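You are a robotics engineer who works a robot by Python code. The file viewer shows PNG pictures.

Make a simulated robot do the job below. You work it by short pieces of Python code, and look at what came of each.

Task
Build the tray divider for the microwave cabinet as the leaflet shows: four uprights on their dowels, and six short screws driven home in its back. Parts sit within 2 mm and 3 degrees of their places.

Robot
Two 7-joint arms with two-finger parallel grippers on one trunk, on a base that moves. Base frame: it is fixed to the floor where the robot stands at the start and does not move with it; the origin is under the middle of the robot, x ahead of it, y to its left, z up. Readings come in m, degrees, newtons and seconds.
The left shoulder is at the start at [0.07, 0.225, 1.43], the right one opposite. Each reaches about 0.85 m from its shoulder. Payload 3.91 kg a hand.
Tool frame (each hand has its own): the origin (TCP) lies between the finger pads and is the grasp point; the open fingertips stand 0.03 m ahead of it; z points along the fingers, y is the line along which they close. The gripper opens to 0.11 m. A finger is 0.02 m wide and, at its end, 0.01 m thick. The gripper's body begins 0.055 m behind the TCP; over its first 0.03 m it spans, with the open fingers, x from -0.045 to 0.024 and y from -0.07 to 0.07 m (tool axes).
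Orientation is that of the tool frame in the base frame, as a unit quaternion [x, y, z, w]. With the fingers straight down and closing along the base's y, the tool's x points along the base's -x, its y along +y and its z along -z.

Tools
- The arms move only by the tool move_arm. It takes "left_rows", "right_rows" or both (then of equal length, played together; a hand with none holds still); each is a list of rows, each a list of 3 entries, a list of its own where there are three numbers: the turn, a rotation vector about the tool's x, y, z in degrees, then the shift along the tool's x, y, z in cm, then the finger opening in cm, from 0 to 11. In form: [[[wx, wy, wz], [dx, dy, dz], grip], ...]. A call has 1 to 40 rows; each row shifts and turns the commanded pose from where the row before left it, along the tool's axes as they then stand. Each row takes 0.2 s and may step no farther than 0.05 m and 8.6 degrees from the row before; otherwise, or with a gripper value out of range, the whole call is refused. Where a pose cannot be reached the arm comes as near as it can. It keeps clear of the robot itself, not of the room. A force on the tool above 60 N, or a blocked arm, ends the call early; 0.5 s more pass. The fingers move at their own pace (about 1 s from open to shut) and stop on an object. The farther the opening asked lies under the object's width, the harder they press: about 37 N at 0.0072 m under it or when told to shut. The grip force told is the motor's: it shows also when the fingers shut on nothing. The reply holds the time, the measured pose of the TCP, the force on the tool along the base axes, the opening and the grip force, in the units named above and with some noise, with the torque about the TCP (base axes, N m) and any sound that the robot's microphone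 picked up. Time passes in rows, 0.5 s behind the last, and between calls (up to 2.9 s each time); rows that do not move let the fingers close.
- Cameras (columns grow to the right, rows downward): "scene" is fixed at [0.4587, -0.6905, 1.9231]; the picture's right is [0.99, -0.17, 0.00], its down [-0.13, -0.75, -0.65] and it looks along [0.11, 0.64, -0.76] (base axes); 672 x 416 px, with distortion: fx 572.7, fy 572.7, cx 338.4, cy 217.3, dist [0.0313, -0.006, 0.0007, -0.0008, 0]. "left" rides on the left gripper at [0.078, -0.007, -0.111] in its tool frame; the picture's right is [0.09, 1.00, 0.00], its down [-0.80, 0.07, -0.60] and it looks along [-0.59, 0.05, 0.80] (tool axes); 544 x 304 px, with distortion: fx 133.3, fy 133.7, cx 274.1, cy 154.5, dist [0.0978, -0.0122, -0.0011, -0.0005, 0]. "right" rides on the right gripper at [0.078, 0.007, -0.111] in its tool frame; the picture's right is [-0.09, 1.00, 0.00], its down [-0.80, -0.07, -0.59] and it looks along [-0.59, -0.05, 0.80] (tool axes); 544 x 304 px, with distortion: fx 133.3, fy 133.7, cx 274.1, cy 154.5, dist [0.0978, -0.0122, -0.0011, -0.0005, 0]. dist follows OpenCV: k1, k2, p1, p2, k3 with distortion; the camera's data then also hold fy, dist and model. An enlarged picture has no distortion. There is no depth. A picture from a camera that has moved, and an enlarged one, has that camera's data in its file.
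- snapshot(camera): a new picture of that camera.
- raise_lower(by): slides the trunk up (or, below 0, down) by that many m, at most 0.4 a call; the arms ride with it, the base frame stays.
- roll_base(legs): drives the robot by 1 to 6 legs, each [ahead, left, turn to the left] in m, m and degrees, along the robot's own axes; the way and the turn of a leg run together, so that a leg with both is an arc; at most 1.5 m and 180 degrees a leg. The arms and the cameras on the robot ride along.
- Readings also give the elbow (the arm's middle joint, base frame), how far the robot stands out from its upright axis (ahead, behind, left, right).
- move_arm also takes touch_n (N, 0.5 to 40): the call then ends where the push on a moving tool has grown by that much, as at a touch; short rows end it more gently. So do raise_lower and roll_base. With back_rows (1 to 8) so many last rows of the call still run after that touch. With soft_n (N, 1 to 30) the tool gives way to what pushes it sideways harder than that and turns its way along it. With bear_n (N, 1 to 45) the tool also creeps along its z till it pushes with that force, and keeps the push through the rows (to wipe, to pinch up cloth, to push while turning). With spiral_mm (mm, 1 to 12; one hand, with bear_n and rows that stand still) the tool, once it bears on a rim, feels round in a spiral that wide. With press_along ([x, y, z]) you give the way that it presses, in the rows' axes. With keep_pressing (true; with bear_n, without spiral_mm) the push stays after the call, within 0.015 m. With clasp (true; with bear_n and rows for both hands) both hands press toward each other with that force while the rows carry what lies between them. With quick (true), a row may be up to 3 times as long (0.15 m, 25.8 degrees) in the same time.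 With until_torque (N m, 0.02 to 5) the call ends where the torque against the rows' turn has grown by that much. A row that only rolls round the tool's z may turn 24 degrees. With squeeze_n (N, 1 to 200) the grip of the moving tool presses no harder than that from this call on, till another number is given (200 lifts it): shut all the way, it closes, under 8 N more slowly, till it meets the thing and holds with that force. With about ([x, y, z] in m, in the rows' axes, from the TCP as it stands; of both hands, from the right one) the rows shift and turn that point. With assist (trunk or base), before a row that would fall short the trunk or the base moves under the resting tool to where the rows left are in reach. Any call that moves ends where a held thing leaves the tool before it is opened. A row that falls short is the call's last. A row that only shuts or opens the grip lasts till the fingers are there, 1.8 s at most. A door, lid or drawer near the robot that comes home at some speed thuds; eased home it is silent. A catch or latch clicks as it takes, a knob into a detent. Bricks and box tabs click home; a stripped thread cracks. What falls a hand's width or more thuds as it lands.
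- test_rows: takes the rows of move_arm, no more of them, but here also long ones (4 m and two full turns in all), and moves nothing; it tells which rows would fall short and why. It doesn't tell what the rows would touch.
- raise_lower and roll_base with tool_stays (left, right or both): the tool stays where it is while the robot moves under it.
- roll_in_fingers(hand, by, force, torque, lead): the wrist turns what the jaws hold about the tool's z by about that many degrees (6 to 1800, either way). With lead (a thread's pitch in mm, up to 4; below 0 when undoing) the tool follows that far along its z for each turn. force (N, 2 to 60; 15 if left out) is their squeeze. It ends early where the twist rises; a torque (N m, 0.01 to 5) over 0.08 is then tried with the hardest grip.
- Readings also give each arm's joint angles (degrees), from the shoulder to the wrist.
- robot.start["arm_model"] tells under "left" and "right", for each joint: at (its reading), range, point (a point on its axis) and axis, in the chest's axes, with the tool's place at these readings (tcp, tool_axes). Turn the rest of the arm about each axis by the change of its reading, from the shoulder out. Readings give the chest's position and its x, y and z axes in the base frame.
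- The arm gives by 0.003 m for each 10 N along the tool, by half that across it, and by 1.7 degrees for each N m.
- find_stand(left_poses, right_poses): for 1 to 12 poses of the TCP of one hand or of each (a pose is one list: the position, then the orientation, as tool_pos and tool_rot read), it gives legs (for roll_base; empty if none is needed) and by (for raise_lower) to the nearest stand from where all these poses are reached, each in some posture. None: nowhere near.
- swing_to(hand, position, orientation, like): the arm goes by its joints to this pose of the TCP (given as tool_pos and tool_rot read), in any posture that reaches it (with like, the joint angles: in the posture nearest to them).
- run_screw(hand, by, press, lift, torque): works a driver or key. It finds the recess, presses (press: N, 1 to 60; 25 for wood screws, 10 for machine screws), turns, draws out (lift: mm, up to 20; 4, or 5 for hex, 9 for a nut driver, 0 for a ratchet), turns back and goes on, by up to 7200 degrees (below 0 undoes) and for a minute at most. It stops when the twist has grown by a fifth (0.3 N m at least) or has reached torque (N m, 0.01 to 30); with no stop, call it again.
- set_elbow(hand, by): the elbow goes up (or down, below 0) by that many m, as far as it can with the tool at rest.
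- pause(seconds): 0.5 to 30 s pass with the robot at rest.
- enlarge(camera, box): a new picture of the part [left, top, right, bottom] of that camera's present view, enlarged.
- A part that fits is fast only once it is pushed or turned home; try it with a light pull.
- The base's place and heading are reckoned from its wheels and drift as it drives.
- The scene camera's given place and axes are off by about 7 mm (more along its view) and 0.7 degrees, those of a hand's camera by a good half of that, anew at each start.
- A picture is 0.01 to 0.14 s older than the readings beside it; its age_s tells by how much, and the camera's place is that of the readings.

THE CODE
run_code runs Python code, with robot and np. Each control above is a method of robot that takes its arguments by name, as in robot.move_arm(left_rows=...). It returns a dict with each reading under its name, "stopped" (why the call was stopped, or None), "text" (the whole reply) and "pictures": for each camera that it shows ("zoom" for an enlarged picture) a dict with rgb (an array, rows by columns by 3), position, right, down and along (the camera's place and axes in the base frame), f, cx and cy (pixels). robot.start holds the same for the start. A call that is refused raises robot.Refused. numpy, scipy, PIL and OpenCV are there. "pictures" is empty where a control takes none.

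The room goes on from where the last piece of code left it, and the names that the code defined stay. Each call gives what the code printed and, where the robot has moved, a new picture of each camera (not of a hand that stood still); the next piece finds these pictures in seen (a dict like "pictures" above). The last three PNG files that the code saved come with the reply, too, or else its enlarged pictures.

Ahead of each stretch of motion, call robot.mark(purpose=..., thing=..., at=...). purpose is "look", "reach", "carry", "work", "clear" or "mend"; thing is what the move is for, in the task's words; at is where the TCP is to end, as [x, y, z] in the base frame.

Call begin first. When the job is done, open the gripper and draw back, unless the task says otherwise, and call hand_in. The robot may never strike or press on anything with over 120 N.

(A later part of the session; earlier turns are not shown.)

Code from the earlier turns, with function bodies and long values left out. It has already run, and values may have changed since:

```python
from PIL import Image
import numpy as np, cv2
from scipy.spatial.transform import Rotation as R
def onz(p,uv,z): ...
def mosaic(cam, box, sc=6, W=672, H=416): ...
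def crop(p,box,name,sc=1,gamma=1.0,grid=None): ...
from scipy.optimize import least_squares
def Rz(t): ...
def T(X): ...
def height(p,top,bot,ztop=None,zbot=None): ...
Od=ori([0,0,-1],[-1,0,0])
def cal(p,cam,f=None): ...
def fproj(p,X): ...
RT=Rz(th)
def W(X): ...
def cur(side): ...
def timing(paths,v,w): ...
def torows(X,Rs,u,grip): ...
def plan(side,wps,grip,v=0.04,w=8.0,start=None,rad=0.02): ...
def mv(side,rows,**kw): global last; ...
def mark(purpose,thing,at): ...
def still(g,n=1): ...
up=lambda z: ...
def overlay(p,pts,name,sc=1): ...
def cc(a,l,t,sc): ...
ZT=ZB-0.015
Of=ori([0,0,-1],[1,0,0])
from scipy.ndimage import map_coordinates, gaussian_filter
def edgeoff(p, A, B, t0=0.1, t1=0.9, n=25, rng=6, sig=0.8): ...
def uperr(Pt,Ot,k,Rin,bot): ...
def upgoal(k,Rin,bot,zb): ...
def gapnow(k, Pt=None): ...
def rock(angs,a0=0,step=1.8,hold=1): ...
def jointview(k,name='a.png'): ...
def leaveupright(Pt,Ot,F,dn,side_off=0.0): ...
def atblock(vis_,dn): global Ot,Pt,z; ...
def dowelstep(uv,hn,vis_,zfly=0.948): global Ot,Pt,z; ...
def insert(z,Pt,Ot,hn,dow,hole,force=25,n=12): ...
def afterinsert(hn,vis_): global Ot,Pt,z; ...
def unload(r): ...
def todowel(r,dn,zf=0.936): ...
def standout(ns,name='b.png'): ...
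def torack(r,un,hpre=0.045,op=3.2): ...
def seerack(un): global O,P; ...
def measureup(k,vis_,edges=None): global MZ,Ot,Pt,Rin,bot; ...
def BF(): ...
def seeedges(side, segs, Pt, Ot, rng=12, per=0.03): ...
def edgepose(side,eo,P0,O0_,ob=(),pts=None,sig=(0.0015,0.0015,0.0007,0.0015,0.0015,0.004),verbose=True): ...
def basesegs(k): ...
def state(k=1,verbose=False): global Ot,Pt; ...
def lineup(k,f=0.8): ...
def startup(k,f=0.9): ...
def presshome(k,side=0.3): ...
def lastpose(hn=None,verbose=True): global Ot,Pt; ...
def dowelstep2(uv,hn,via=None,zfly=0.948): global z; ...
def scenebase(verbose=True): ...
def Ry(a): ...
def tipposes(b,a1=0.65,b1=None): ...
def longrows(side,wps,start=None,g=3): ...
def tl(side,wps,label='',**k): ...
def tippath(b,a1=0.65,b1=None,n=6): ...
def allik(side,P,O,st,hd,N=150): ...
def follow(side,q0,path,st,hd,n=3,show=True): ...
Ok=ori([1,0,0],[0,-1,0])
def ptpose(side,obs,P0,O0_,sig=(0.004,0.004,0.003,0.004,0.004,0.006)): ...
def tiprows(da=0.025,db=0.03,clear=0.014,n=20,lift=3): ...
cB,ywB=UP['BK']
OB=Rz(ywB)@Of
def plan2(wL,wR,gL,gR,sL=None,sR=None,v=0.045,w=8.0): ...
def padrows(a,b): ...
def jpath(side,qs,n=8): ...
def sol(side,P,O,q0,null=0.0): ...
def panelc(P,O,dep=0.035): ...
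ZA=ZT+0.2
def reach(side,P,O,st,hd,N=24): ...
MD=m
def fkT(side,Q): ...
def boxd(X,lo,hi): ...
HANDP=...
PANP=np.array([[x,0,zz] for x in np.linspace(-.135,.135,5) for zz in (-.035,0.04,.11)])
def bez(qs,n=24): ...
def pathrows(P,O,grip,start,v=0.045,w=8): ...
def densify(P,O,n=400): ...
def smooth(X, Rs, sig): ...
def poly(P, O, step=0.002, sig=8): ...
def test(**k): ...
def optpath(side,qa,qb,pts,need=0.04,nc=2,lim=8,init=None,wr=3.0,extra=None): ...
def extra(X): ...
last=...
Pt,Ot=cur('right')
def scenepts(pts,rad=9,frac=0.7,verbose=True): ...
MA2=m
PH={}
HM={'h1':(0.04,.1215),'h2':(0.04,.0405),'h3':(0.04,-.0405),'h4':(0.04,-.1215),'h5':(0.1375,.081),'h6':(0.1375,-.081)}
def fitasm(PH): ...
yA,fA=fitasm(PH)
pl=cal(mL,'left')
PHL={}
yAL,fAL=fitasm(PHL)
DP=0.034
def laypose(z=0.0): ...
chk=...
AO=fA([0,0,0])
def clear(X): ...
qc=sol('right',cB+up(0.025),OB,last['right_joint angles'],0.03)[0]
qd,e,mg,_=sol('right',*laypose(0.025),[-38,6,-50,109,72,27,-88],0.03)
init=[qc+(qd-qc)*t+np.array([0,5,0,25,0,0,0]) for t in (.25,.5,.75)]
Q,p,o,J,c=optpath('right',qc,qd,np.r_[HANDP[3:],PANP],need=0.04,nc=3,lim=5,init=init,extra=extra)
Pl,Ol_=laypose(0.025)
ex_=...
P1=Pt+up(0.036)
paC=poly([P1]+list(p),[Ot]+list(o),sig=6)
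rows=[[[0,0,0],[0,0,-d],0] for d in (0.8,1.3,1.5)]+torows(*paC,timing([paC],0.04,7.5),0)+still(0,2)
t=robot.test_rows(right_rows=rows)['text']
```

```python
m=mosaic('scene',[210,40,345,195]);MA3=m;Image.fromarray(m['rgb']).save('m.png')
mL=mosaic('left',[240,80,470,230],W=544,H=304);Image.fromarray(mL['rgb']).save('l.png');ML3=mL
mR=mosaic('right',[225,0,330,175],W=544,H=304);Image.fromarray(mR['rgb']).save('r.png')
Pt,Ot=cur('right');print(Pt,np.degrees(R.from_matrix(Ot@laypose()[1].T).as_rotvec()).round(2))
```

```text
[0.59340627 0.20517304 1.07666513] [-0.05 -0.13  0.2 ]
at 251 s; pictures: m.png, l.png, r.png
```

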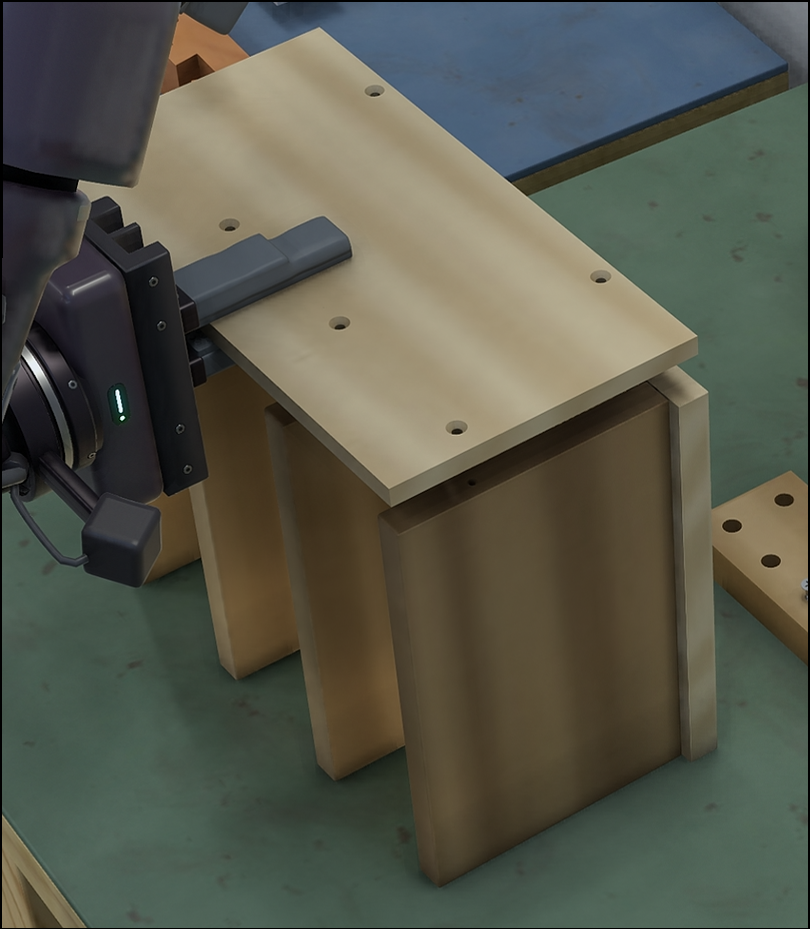

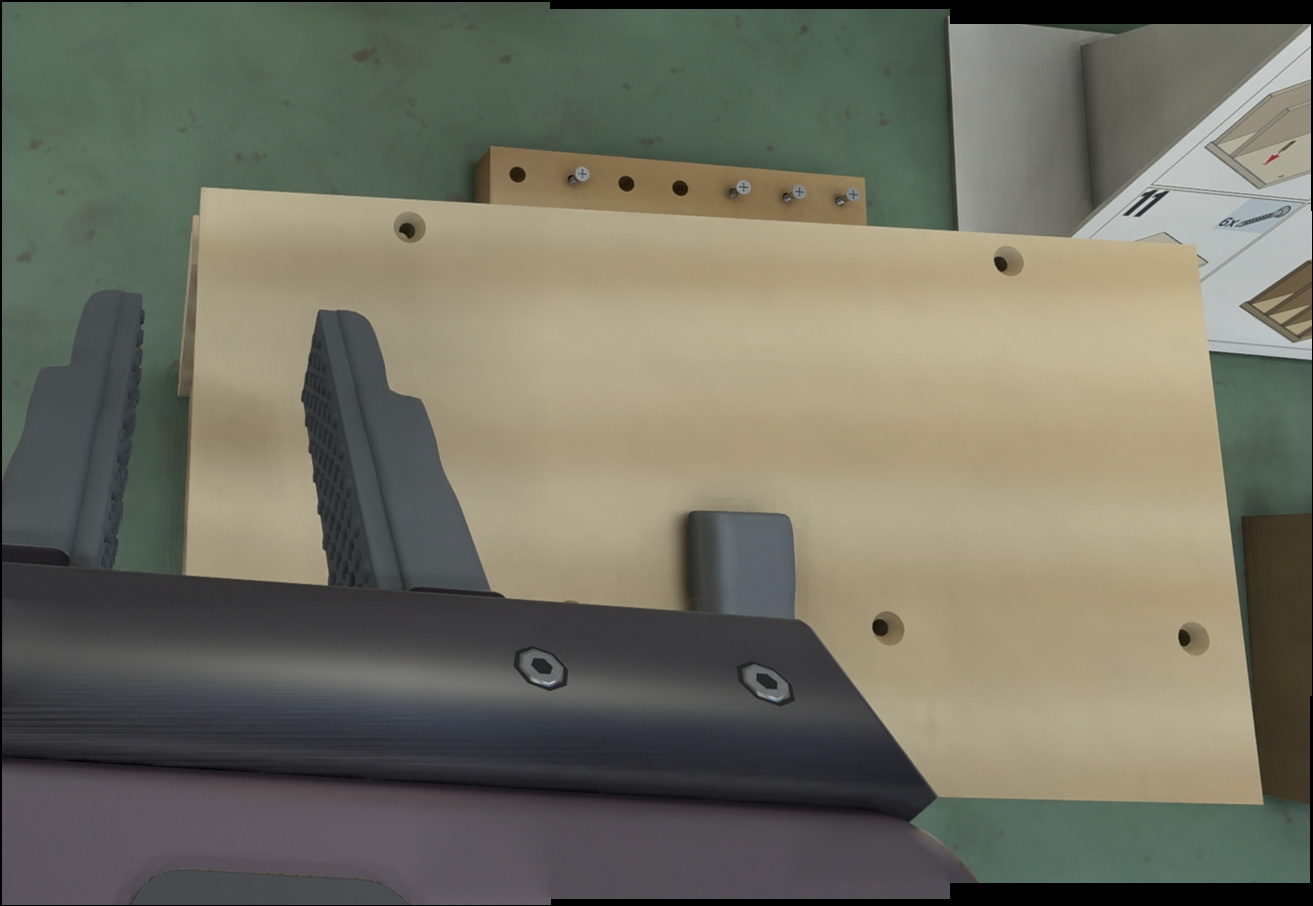

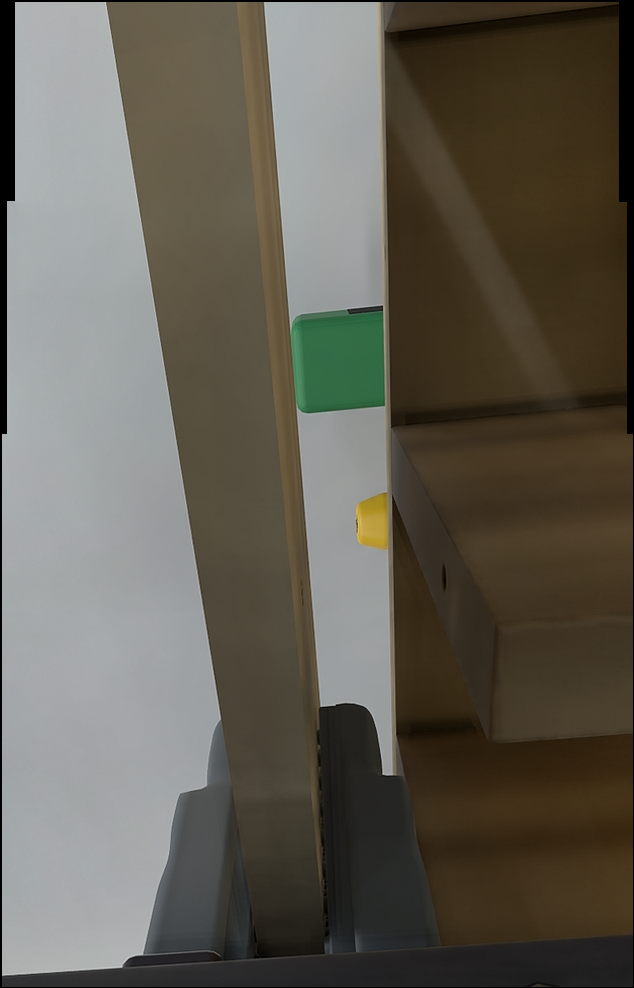

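```python
def tocam(p,f,t):
    # camera (base frame) expressed in the assembly frame given by yaw t and map f (z=0 at the assembly's top)
    q=dict(p);Rq=Rz(-t)@RT.T;q['position']=Rz(-t)@(T(p['position'])-f([0,0,ZA]))
    for k in('right','down','along'): q[k]=Rq@np.array(p[k])
    return q
def nudge(q,x):
    q=dict(q);Rr=R.from_rotvec(x[3:6]).as_matrix();q['position']=q['position']+x[:3]
    for k in('right','down','along'): q[k]=Rr@q[k]
    return q
def withpose(p,q): return {**p,**{k:q[k] for k in('position','right','down','along')}}
def pnp(q,obs,sig=(0.003,)*3+(0.004,)*3):
    so=least_squares(lambda x:np.r_[np.concatenate([(fproj(nudge(q,x),np.array([X]))[0]-uv)/0.4 for X,uv in obs]),x/np.array(sig)],np.zeros(6),x_scale=1e-3)
    print('pnp res',(so.fun[:-6]*0.4).round(1),'d',(so.x*1000).round(1));return nudge(q,so.x)
qS=tocam(cal(MA2,'scene'),fA,yA)
qL=tocam(pl,fAL,yAL)
qL=pnp(qL,[(np.r_[HM[k],0],fproj(pl,W(PHL[k])[None])[0]) for k in PHL])
PE=[((0.145,.135),(0.145,-.135)),((0,-.135),(0.145,-.135)),((0,.135),(0,-.135)),((0,.135),(0.145,.135))]
def fitpanel(views,x0,iters=2,show=True):
    # views: (camera in the assembly frame, {edge index:(t0,t1)}); x: shift of the panel's top-face origin, rotation vector, shrink
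    x=np.r_[x0,0.0]
    def pts(x,i):
        Rr=R.from_rotvec(x[3:6]).as_matrix();out=[]
        for a,b in PE[i]: out.append(x[:3]+Rr@np.array([a-np.sign(a-0.07)*x[6],b-np.sign(b)*x[6],0]))
        return out
    for it in range(iters):
        ms=[]
        for q,es in views:
            for i,(t0,t1) in es.items():
                o,nr=edgeoff(q,*pts(x,i),t0,t1,n=20,rng=12 if it==0 else 4);ms.append((q,i,o,nr))
        def res(x,split=False):
            r=[]
            for q,i,o,nr in ms:
                uv=fproj(q,np.array(pts(x,i)));d=uv[1]-uv[0];d/=np.linalg.norm(d);r.append(np.array([(k[1]-uv[0])@np.array([-d[1],d[0]]) for k in o]))
            return r if split else np.r_[np.concatenate(r),(x[:6]-x0)/np.array([.01,.01,.002,.005,.005,.02]),x[6]/0.0003]
        x=least_squares(res,x,x_scale=1e-3,loss='soft_l1',f_scale=0.5).x
    if show: print('shift mm',(x[:3]*1000).round(2),'rot deg',np.degrees(x[3:6]).round(2),'shrink',round(x[6]*1000,2),'res',[(round(float(np.median(e)),1),round(float(e.std()),1)) for e in res(x,True)])
    Rr=R.from_rotvec(x[3:6]).as_matrix();print('hole offsets mm',{k:((x[:3]+Rr@np.r_[v,0]-np.r_[v,0])*1000).round(2).tolist() for k,v in HM.items()})
    return x
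vS=withpose(cal(MA3,'scene'),qS);vL=withpose(cal(ML3,'left'),qL)
EV=[{0:(.05,.95),1:(.05,.95),2:(.6,.97),3:(.5,.95)},{0:(.05,.85),1:(.2,.95),2:(.8,.98),3:(.5,.7)}]
xP=fitpanel([(vS,EV[0]),(vL,EV[1])],np.array([-0.001,-0.001,0.034,0,0,0]))
def showpanel(q,x,name):
    Rr=R.from_rotvec(x[3:6]).as_matrix();overlay(q,{**{k:x[:3]+Rr@np.r_[v,0] for k,v in HM.items()},**{f'c{i}':x[:3]+Rr@np.array([a,b,0]) for i,(a,b) in enumerate(((0,.135),(0,-.135),(.145,.135),(.145,-.135)))}},name)
showpanel(vS,xP,'m.png');showpanel(vL,xP,'l.png')
```

```text
pnp res [-0.2  0.4 -0.1 -0.3  0.2 -0.3  0.2 -0.3 -0.1  0.4] d [ 0.8 -1.1 -1.3  0.4  2.3 -0.4]
numpy/_core/fromnumeric.py:3860: RuntimeWarning: Mean of empty slice.
  return _methods._mean(a, axis=axis, dtype=dtype,
numpy/_core/_methods.py:144: RuntimeWarning: invalid value encountered in scalar divide
  ret = ret.dtype.type(ret / rcount)
numpy/_core/_methods.py:222: RuntimeWarning: Degrees of freedom <= 0 for slice
  ret = _var(a, axis=axis, dtype=dtype, out=out, ddof=ddof,
numpy/_core/_methods.py:180: RuntimeWarning: invalid value encountered in divide
  arrmean = um.true_divide(arrmean, div, out=arrmean,
numpy/_core/_methods.py:214: RuntimeWarning: invalid value encountered in scalar divide
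  ret = ret.dtype.type(ret / rcount)
shift mm [ 0.56 -2.28 31.64] rot deg [-0.1  -0.05 -0.  ] shrink 0.64 res [(1.9, 0.0), (-0.0, 0.0), (nan, nan), (0.0, 0.1), (-0.2, 0.2), (0.0, 0.2), (nan, nan), (-0.0, 0.7)]
hole offsets mm {'h1': [0.57, -2.28, 31.46], 'h2': [0.56, -2.28, 31.6], 'h3': [0.56, -2.28, 31.75], 'h4': [0.55, -2.28, 31.89], 'h5': [0.57, -2.29, 31.62], 'h6': [0.55, -2.29, 31.91]}
at 251 s; pictures: m.png, l.png
```

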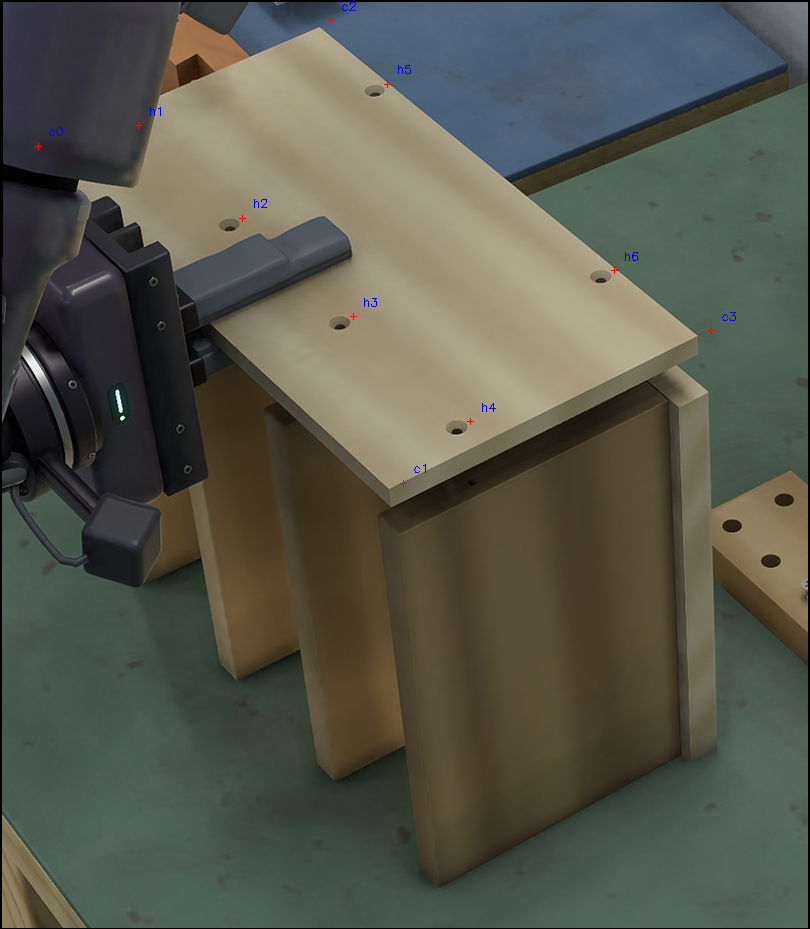

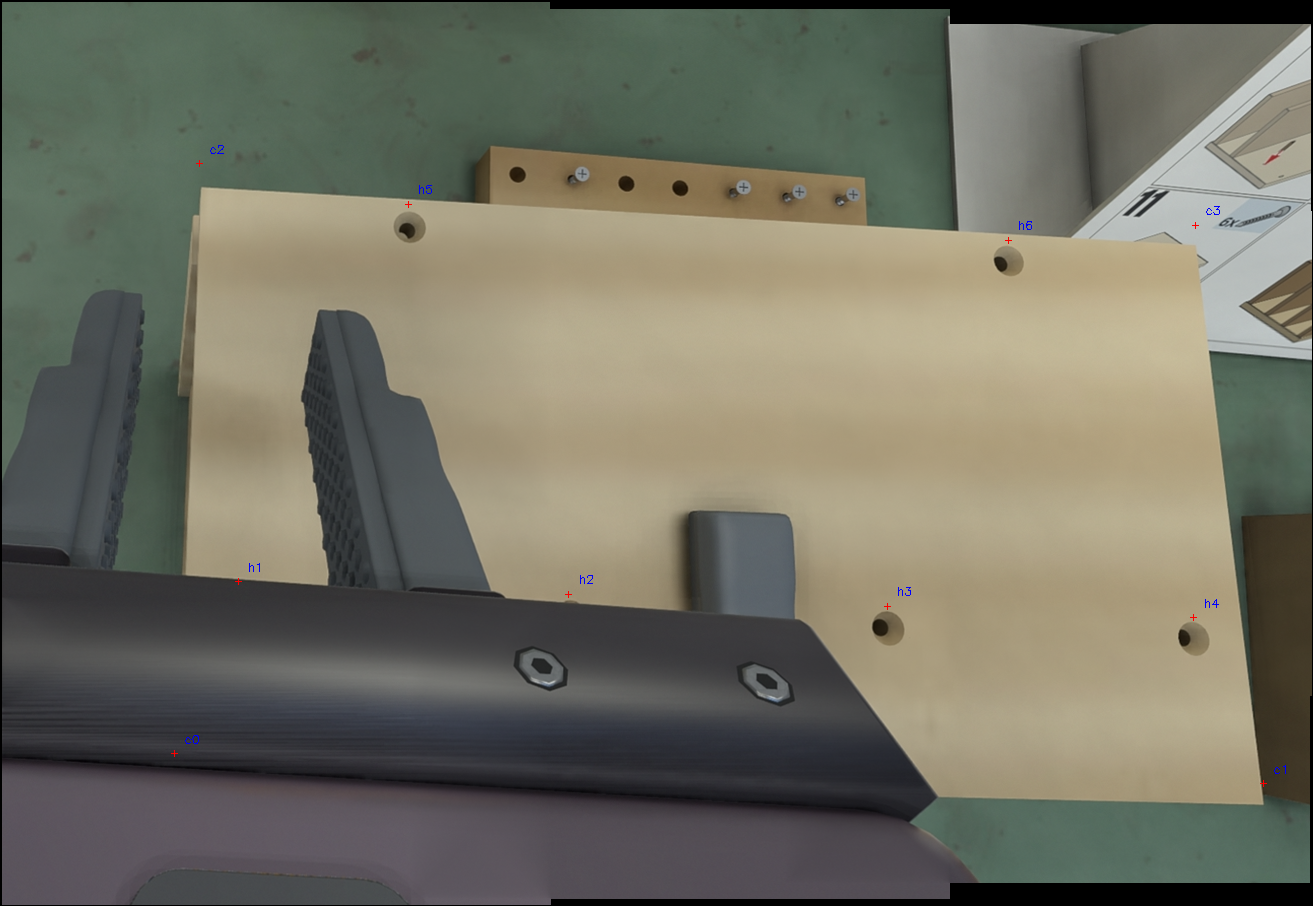

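```python
xP=fitpanel([(vS,EV[0]),(vL,EV[1])],np.array([-0.0047,-0.0023,0.032,0,0,0]),iters=3)
showpanel(vS,xP,'m.png');showpanel(vL,xP,'l.png')
```

```text
shift mm [-5.14 -2.33 31.28] rot deg [-0.11 -0.22  0.  ] shrink 0.55 res [(0.7, 0.3), (-0.5, 0.2), (2.0, 0.1), (-0.0, 0.2), (-0.7, 0.4), (-0.0, 0.5), (-0.1, 0.2), (0.2, 0.7)]
hole offsets mm {'h1': [-5.14, -2.33, 31.2], 'h2': [-5.14, -2.33, 31.35], 'h3': [-5.14, -2.33, 31.51], 'h4': [-5.14, -2.33, 31.67], 'h5': [-5.14, -2.33, 31.65], 'h6': [-5.14, -2.33, 31.96]}
at 251 s; pictures: m.png, l.png
```

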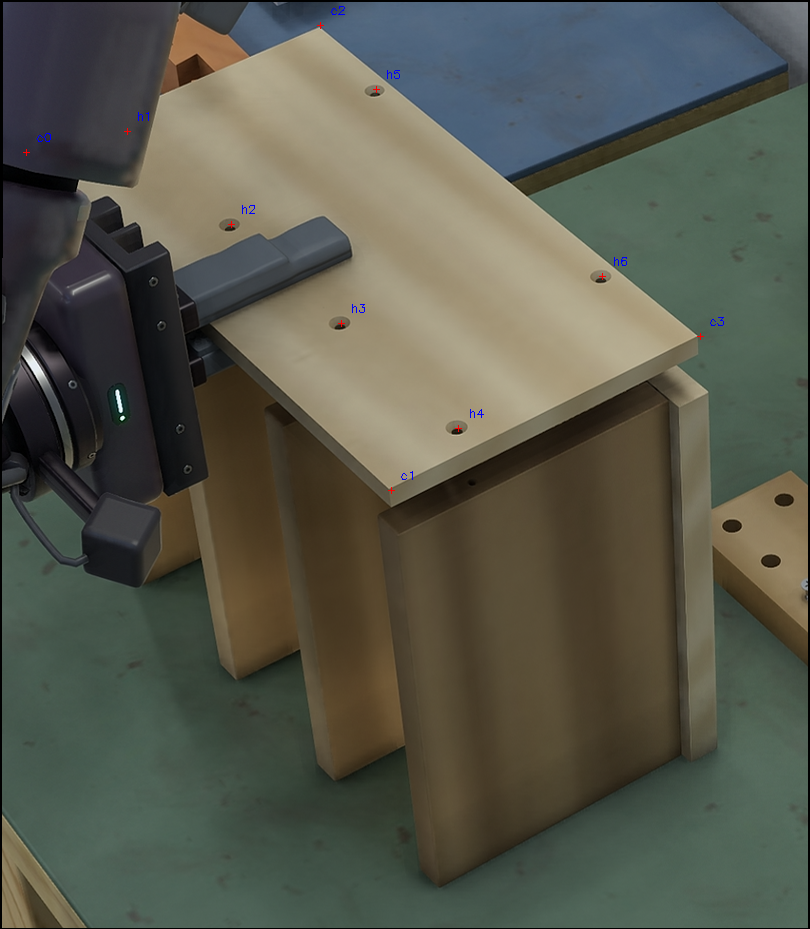

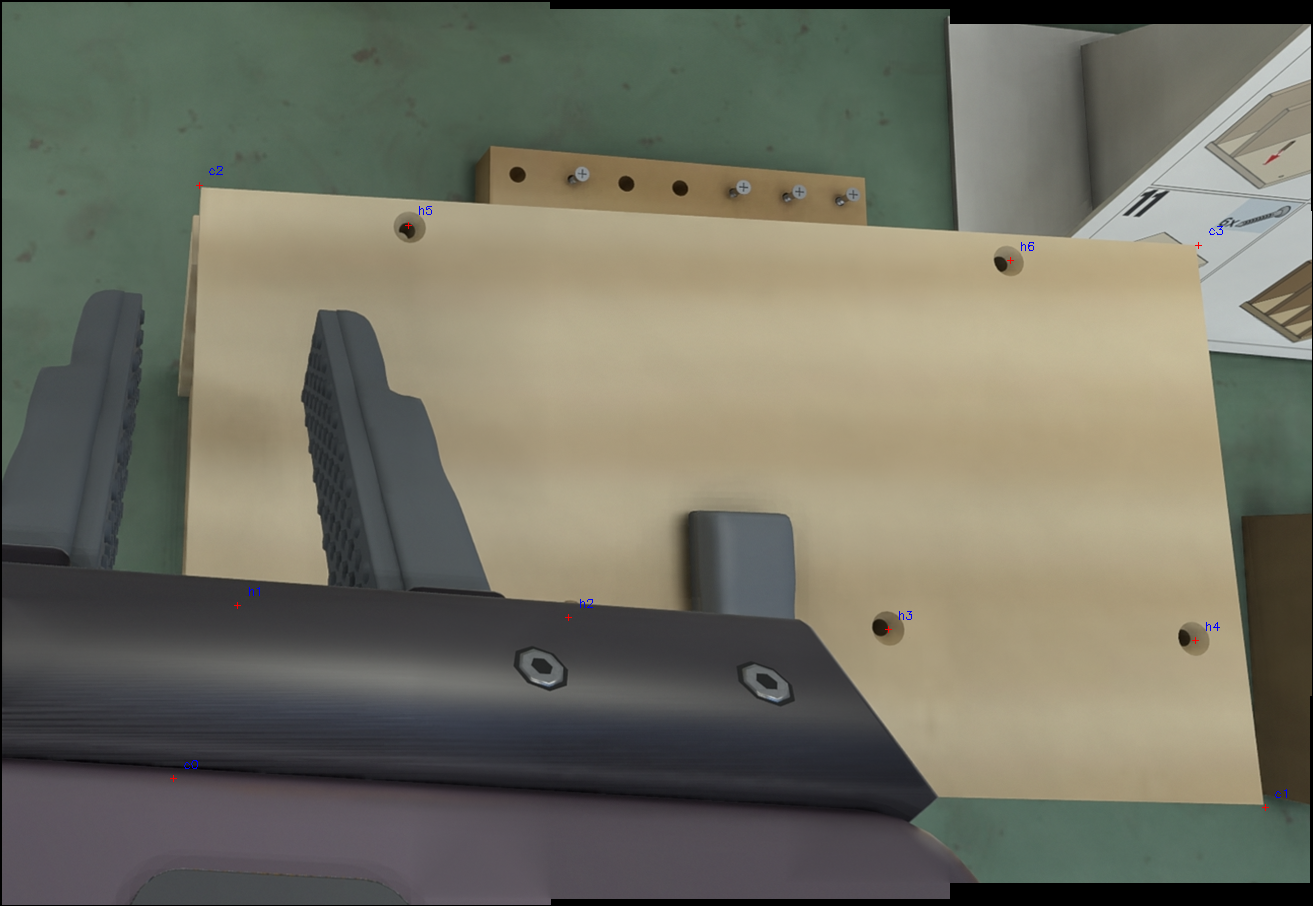

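```python
def csink(q,X,rad=0.0041,rng=0.0009,n=48,iters=3):
    # centre of a countersink's rim near X (in the frame of camera q, plane z=X[2]); returns point, radius, image point
    im=gaussian_filter(q['rgb'].astype(np.float32).mean(2),0.7);X=np.array(X,float);an=np.arange(n)*2*np.pi/n;D_=np.c_[np.cos(an),np.sin(an),0*an]
    # coarse: best ring of outward brightening
    def score(c,r):
        a=fproj(q,c+D_*(r+0.0004));b=fproj(q,c+D_*(r-0.0004));g=map_coordinates(im,a.T[::-1],order=1)-map_coordinates(im,b.T[::-1],order=1);return np.minimum(np.abs(g),12).mean()
    X=max([X+np.array([i,j,0])*0.0003 for i in range(-6,7) for j in range(-6,7)],key=lambda c:score(c,rad))
    r=rad
    for it in range(iters):
        rs=np.linspace(r-rng,r+rng,37);P=X+D_[:,None]*rs[None,:,None];uv=fproj(q,P.reshape(-1,3));pr=map_coordinates(im,uv.T[::-1],order=1).reshape(n,-1)
        g=gaussian_filter(np.gradient(pr,axis=1),(0,1.5));ga=np.abs(g);i=ga.argmax(1);mx=ga.max(1);ok=(i>1)&(i<35)&(mx>0.3*np.median(mx))&(pr.min(1)>0.45*np.median(pr[:,-1]))
        E=X[:2]+D_[ok,:2]*rs[i[ok],None]
        so=least_squares(lambda v:(np.linalg.norm(E-v[:2],axis=1)-v[2])*1e3,np.r_[X[:2],r],x_scale=1e-3,loss='soft_l1',f_scale=0.1);X=np.r_[so.x[:2],X[2]];r=so.x[2]
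    return X,r,fproj(q,X[None])[0],ok.sum()
def fitsinks(views,x0,sig=(.01,.01,.003,.004,.004,.02)):
    ob=[];Rr=R.from_rotvec(x0[3:6]).as_matrix()
    for q,ks in views:
        for k in ks:
            X,r,uv,n=csink(q,x0[:3]+Rr@np.r_[HM[k],0]);ob.append((q,k,uv));print(k,((X-np.r_[HM[k],0])[:2]*1000).round(2),round(r*1000,2),n,end=' | ')
        print()
    so=least_squares(lambda x:np.r_[np.concatenate([(fproj(q,(x[:3]+R.from_rotvec(x[3:6]).apply(np.r_[HM[k],0]))[None])[0]-uv)/0.5 for q,k,uv in ob]),(x-x0[:6])/np.array(sig)],x0[:6],x_scale=1e-3);x=so.x
    print('shift mm',(x[:3]*1000).round(2),'rot deg',np.degrees(x[3:6]).round(2),'res',(so.fun[:-6]*.5).round(1));Rr=R.from_rotvec(x[3:6]).as_matrix()
    print('hole offsets mm',{k:((x[:3]+Rr@np.r_[v,0]-np.r_[v,0])*1000).round(2).tolist() for k,v in HM.items()});return x
xS=fitsinks([(vS,['h2','h3','h4','h5','h6']),(vL,['h3','h4','h5','h6'])],xP[:6])
def panelmove(x,ztop,gain=1.0,rot=True):
    # tool pose that takes the panel from x to its place, top face at ztop
    Pt,Ot=cur('right');Ra=Rz(yA);Pa=Ra.T@(Pt-fA([0,0,ZA]));Rr=R.from_rotvec(x[3:6]*(1 if rot else np.array([0,0,1]))).as_matrix()
    Pn=Rr.T@(Pa-x[:3])+up(ztop);d=Pn-Pa;d[:2]*=gain
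    return (Pt,Ot),Pt+Ra@d,Ra@Rr.T@Ra.T@Ot
print(panelmove(xS,0.012)[1]-cur('right')[0])
```

```text
h2 [-5.8  -2.14] 4.15 38 | h3 [-5.63 -1.73] 4.15 38 | h4 [-5.51 -1.43] 4.13 37 | h5 [-6.18 -2.69] 4.11 39 | h6 [-5.88 -1.85] 4.16 38 | 
h3 [-4.87 -2.42] 4.15 36 | h4 [-4.69 -1.96] 4.14 38 | h5 [-5.59 -2.73] 4.16 48 | h6 [-5.24 -1.88] 4.16 36 | 
shift mm [-5.38 -2.33 31.37] rot deg [-0.03 -0.16  0.12] res [ 0.8 -0.4  1.4  0.3  2.1  1.   0.4 -1.4  1.7 -0.1 -0.5  1.7  0.7  1.8 -2.5 -0.4  0.   0.2]
hole offsets mm {'h1': [-5.63, -2.25, 31.42], 'h2': [-5.47, -2.25, 31.46], 'h3': [-5.3, -2.25, 31.5], 'h4': [-5.14, -2.25, 31.54], 'h5': [-5.55, -2.06, 31.71], 'h6': [-5.22, -2.06, 31.8]}
[ 0.00529427  0.00245361 -0.01947019]
at 251 s; pictures: none, as the robot has not moved
```

```python
st,Pn,On=panelmove(xS,0.009+0.0035,0.95)
mark('carry','back panel',Pn-up(0.0035))
r=mv('right',plan('right',[(Pn,On)],0,v=0.008,start=st)+still(0,2))
def lookpanel(x0):
    global vS,vL
    vS=withpose(cal(mosaic('scene',[210,40,345,150]),'scene'),qS);vL=withpose(cal(mosaic('left',[240,80,470,230],W=544,H=304),'left'),qL)
    x=fitsinks([(vS,['h2','h3','h4','h5','h6']),(vL,['h3','h4','h5','h6'])],np.array(x0,float),sig=(.01,.01,.001,.003,.003,.02))
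    showpanel(vS,x,'m.png');showpanel(vL,x,'l.png');return x
xS=lookpanel([0,0,0.012,0,0,0])
```

```text
right stopped None | pos [0.5995 0.2079 1.056 ] F [ 0.1 -0.3 -2.1] M [ 0.02  0.08 -0.01] w 0.0088 36.7 q [-36.1, -0.4, -47.7, 100.3, 67.7, 30.2, -86.8] trunk 0.015
    ["right joints allow a turn about the tool's z of: [70.0, -90.0]"]
h2 [-0.62 -0.09] 4.1 38 | h3 [-0.47  0.5 ] 4.12 38 | h4 [-0.35  1.  ] 4.12 37 | h5 [-0.86 -0.35] 4.12 39 | h6 [-0.42  0.78] 4.13 38 | 
h3 [ 0.4  -0.03] 4.14 37 | h4 [0.54 0.23] 4.14 37 | h5 [-0.24 -0.46] 4.16 41 | h6 [0.13 0.04] 4.15 37 | 
shift mm [-0.11  0.08 11.87] rot deg [-0.05 -0.08  0.06] res [ 0.7 -0.5  1.4  0.1  2.1  0.7  0.5 -1.2  1.6 -0.  -0.6  1.7  0.7  1.9 -2.4 -0.3 -0.1  0.3]
hole offsets mm {'h1': [-0.24, 0.13, 11.83], 'h2': [-0.15, 0.13, 11.9], 'h3': [-0.07, 0.13, 11.97], 'h4': [0.02, 0.13, 12.04], 'h5': [-0.2, 0.23, 12.01], 'h6': [-0.02, 0.24, 12.15]}
at 253 s; pictures: scene, right, m.png, l.png
```

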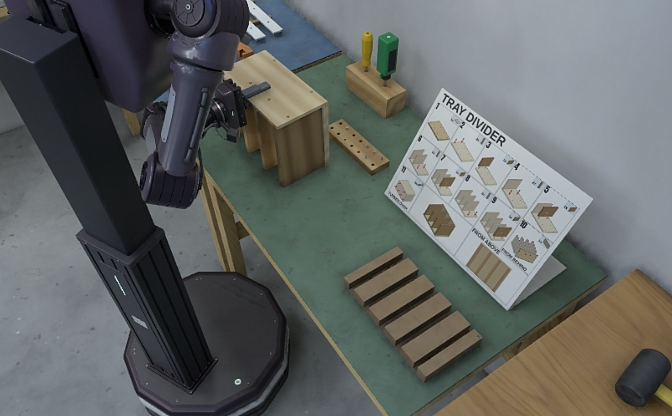

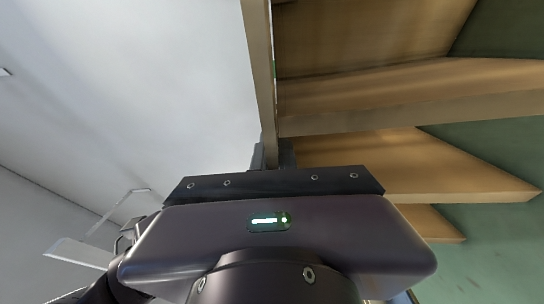

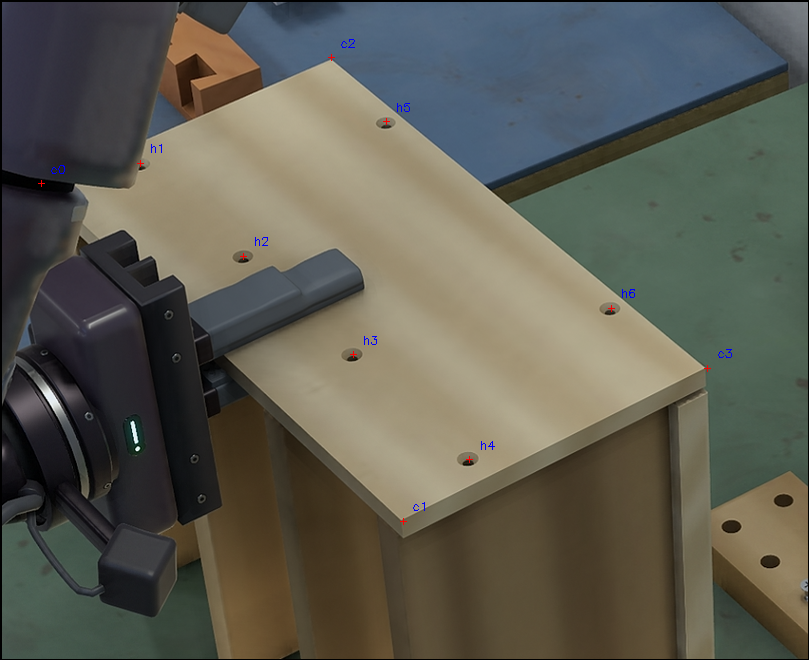

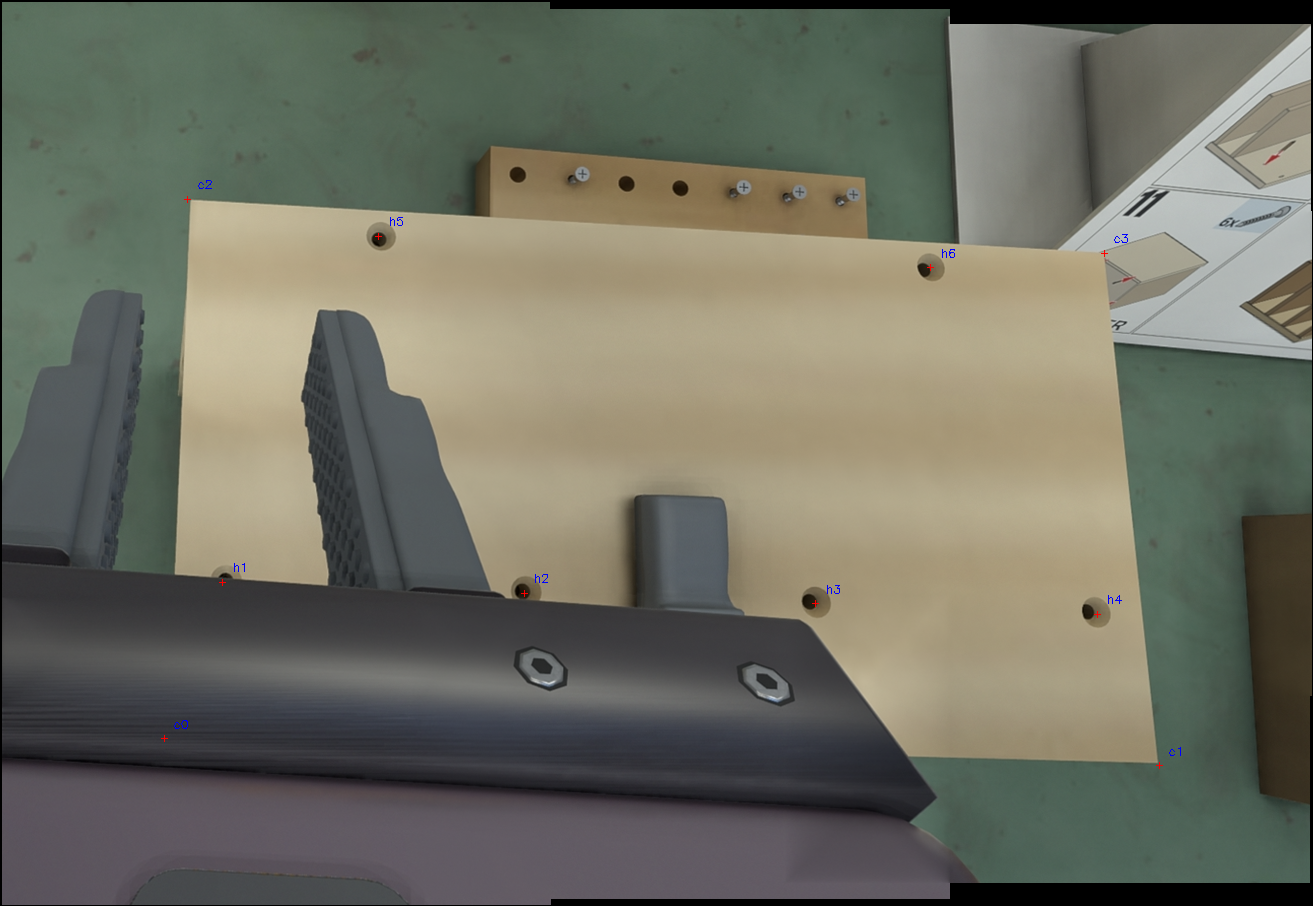

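```python
Pt,Ot=cur('right')
d=Ot.T@up(-1.0)
rows=[[[0,0,0],(d*0.1).round(4).tolist(),0] for i in range(4)]+still(0,2)
r=mv('right',rows,touch_n=3)
print(r['right_mean force'] if 'right_mean force' in r else '')
xS=lookpanel([0,0,0.009,0,0,0])
mR=mosaic('right',[225,0,330,175],W=544,H=304);Image.fromarray(mR['rgb']).save('r.png')
```

```text
right stopped stopped in row 4 (right hand): the force on the tool changed by as much as was asked; the commanded pose now lies on the row's line, as far along as the tool got | pos [0.6004 0.2085 1.0553] F [ 0.2  0.5 -0.5] M [ 0.06  0.11 -0.01] w 0.0088 36.7 q [-36.0, -0.5, -47.5, 100.0, 67.6, 30.1, -86.5] trunk 0.015
    ["right joints allow a turn about the tool's z of: [70.0, -90.0]", "stopped in row 4 (right hand): the force on the tool changed by as much as was asked; the commanded pose now lies on the row's line, as far along as the tool got"]

h2 [0.62 1.95] 4.14 38 | h3 [0.72 2.15] 4.14 38 | h4 [0.79 2.2 ] 4.16 38 | h5 [0.56 1.86] 4.09 39 | h6 [0.75 2.15] 4.15 38 | 
h3 [ 0.68 -0.86] 4.17 36 | h4 [ 0.89 -0.83] 4.17 36 | h5 [ 0.64 -0.47] 4.18 41 | h6 [ 0.99 -0.74] 4.18 36 | 
shift mm [ 0.21  0.27 10.26] rot deg [ 0.07 -0.04  0.11] res [ 0.7 -0.3  1.3  0.2  1.8  0.6  0.4 -1.   1.5 -0.2 -0.7  1.5  0.7  1.7 -2.2 -0.2 -0.1  0.3]
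hole offsets mm {'h1': [-0.01, 0.35, 10.44], 'h2': [0.14, 0.35, 10.34], 'h3': [0.29, 0.35, 10.24], 'h4': [0.44, 0.35, 10.13], 'h5': [0.06, 0.53, 10.47], 'h6': [0.37, 0.53, 10.26]}
at 254 s; pictures: scene, m.png, l.png, r.png
```

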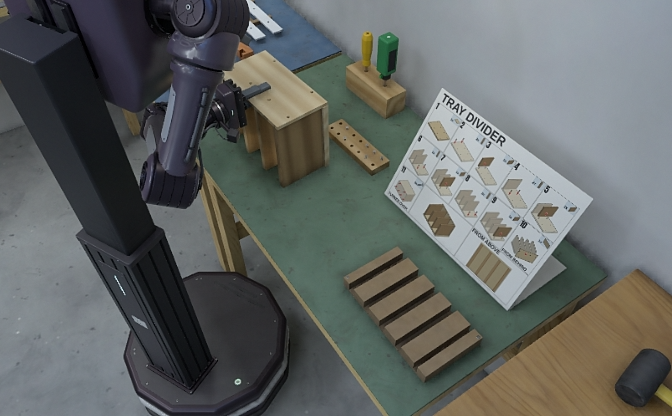

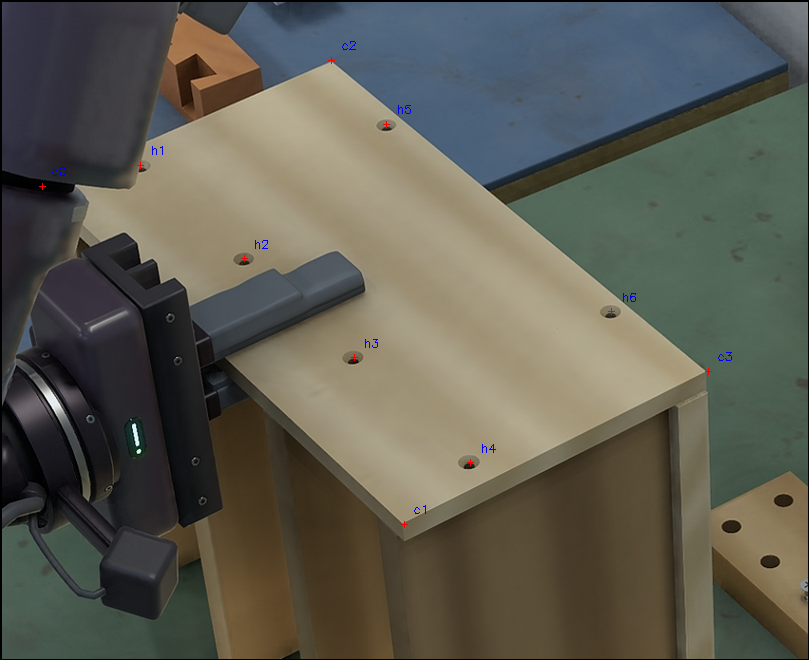

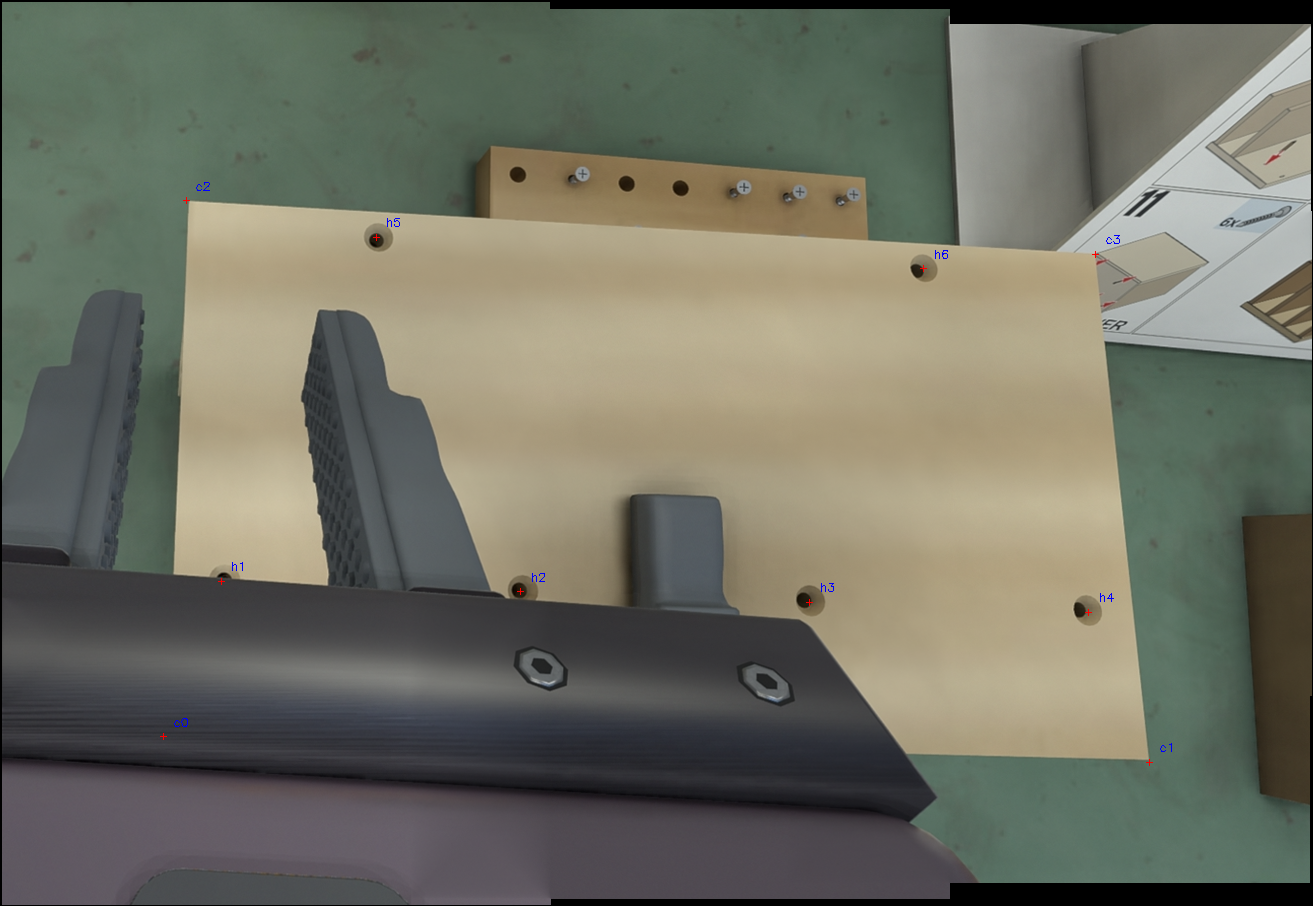

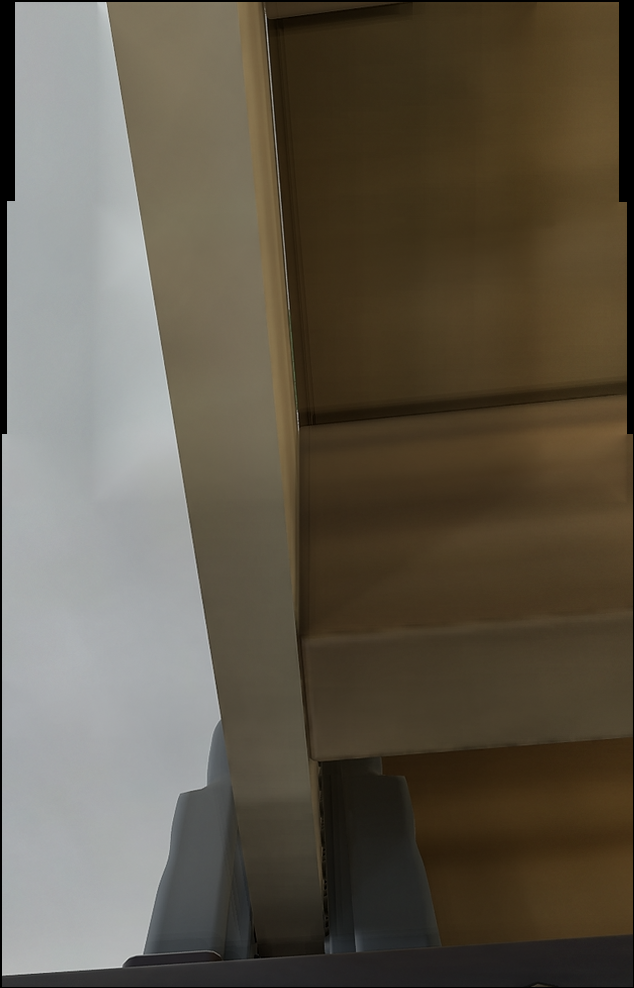

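```python
a=crop(vS,(650,340,730,430),'c.png',sc=6);b=crop(vS,(360,490,440,580),'c.png',sc=6);Image.fromarray(np.hstack([b,a])).save('c.png')
a=crop(vL,(160,180,240,420),'d.png',sc=3);b=crop(vL,(345,205,410,270),'d.png',sc=10,gamma=0.5)
Image.fromarray(np.hstack([a[:650],b])).save('d.png')
```

```text
at 254 s; pictures: c.png, d.png
```

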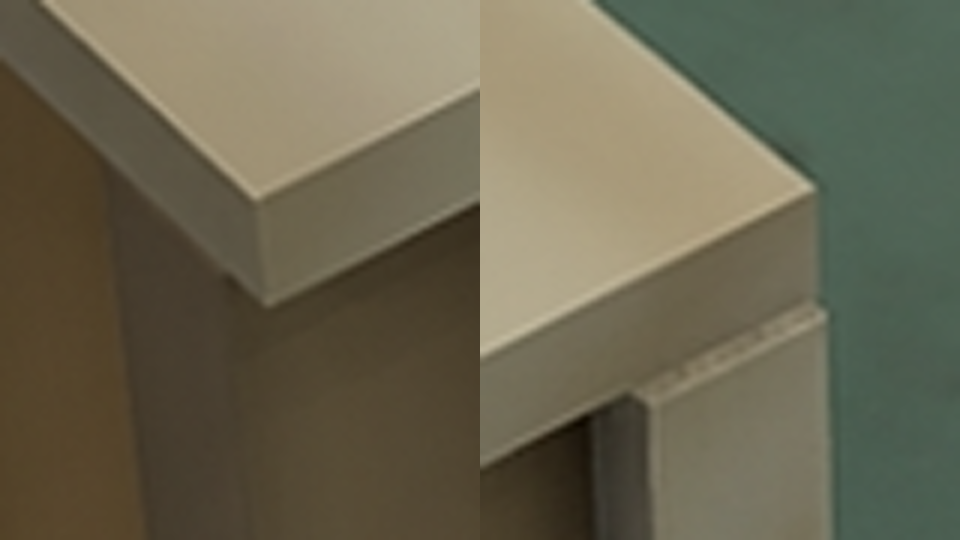

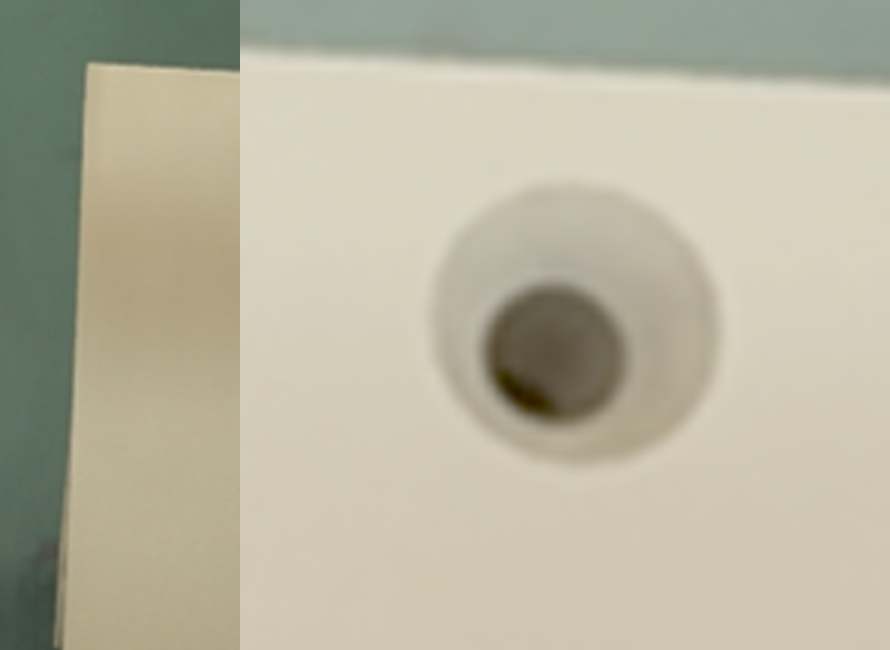

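```python
def edgeat(q,A,B,axis,rng=8,t0=0.15,t1=0.85):
    o,nr=edgeoff(q,np.array(A,float),np.array(B,float),t0,t1,n=12,rng=rng);X=np.array([onz(q,k[1],A[2]) for k in o]);return round(float(np.median(X[:,axis])*1000),2)
qL0=withpose(pl,qL);qS0=qS
for nm,q0_,q1_ in (('left',qL0,vL),('scene',qS0,vS)):
    for z0 in (0.0006,):
        print(nm,'base  L,R,far',edgeat(q0_,(0.131,.135,z0),(0.144,.135,z0),1,5) if nm=='left' else None,edgeat(q0_,(0.131,-.135,z0),(0.144,-.135,z0),1,5),edgeat(q0_,(0.145,.07,z0),(0.145,-.12,z0),0,5),'U4 near',edgeat(q0_,(0,-.116,z0),(0,-.127,z0),0,5))
        z1=z0+0.0094
        print(nm,'panel L,R,far',edgeat(q1_,(0.11,.135,z1),(0.144,.135,z1),1),edgeat(q1_,(0.11,-.135,z1),(0.144,-.135,z1),1),edgeat(q1_,(0.145,.07,z1),(0.145,-.12,z1),0),'near',edgeat(q1_,(0,-.1,z1),(0,-.13,z1),0))
```

```text
left base  L,R,far 135.15 -134.1 144.92 U4 near 0.55
left panel L,R,far 134.79 -134.53 145.5 near 1.05
scene base  L,R,far None -135.41 144.75 U4 near 0.0
scene panel L,R,far 135.51 -133.77 145.0 near 0.11
at 254 s; pictures: none, as the robot has not moved
```

```python
mD=mosaic('left',[270,0,390,85],W=544,H=304);Image.fromarray(cv2.resize(mD['rgb'],None,fx=1.5,fy=1.5,interpolation=cv2.INTER_CUBIC)).save('l.png')
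pd=cal(MD,'scene');f15=lambda u,v:cc((u,v),0,0,1.5)
Xb,zt_=height(pd,f15(470,717),f15(458,891),zbot=ZT);print('holder corner',T(Xb).round(4),zt_)
ZH=zt_
for n,uv in {'hole':(449,592),'holeY':(282,460),'c1':(470,717),'c2':(642,632),'c3':(99,422)}.items(): print(n,T(onz(pd,f15(*uv),ZH)).round(4))
Xb,z1=height(pd,f15(482,152),f15(451,592),zbot=ZH);print('driver top',T(Xb).round(4),z1, T(onz(pd,f15(482,152),z1)).round(4))
for n,uv in {'n':(474,205),'l':(394,150),'f':(490,109),'r':(572,165)}.items(): print(n,T(onz(pd,f15(*uv),z1)).round(4))
```

```text
holder corner [0.9475 0.132  0.8467] 0.91606967611638
hole [0.9809 0.1841 0.9161]
holeY [0.9804 0.2696 0.9161]
c1 [0.9474 0.1321 0.9161]
c2 [1.0167 0.1327 0.9161]
c3 [0.9449 0.3212 0.9161]
driver top [0.9814 0.1837 0.9161] 1.0733974086047589 [0.9816 0.1835 1.0734]
n [0.9628 0.164  1.0734]
l [0.9616 0.1995 1.0734]
f [0.9975 0.1994 1.0734]
r [0.9984 0.1628 1.0734]
at 254 s; pictures: l.png
```

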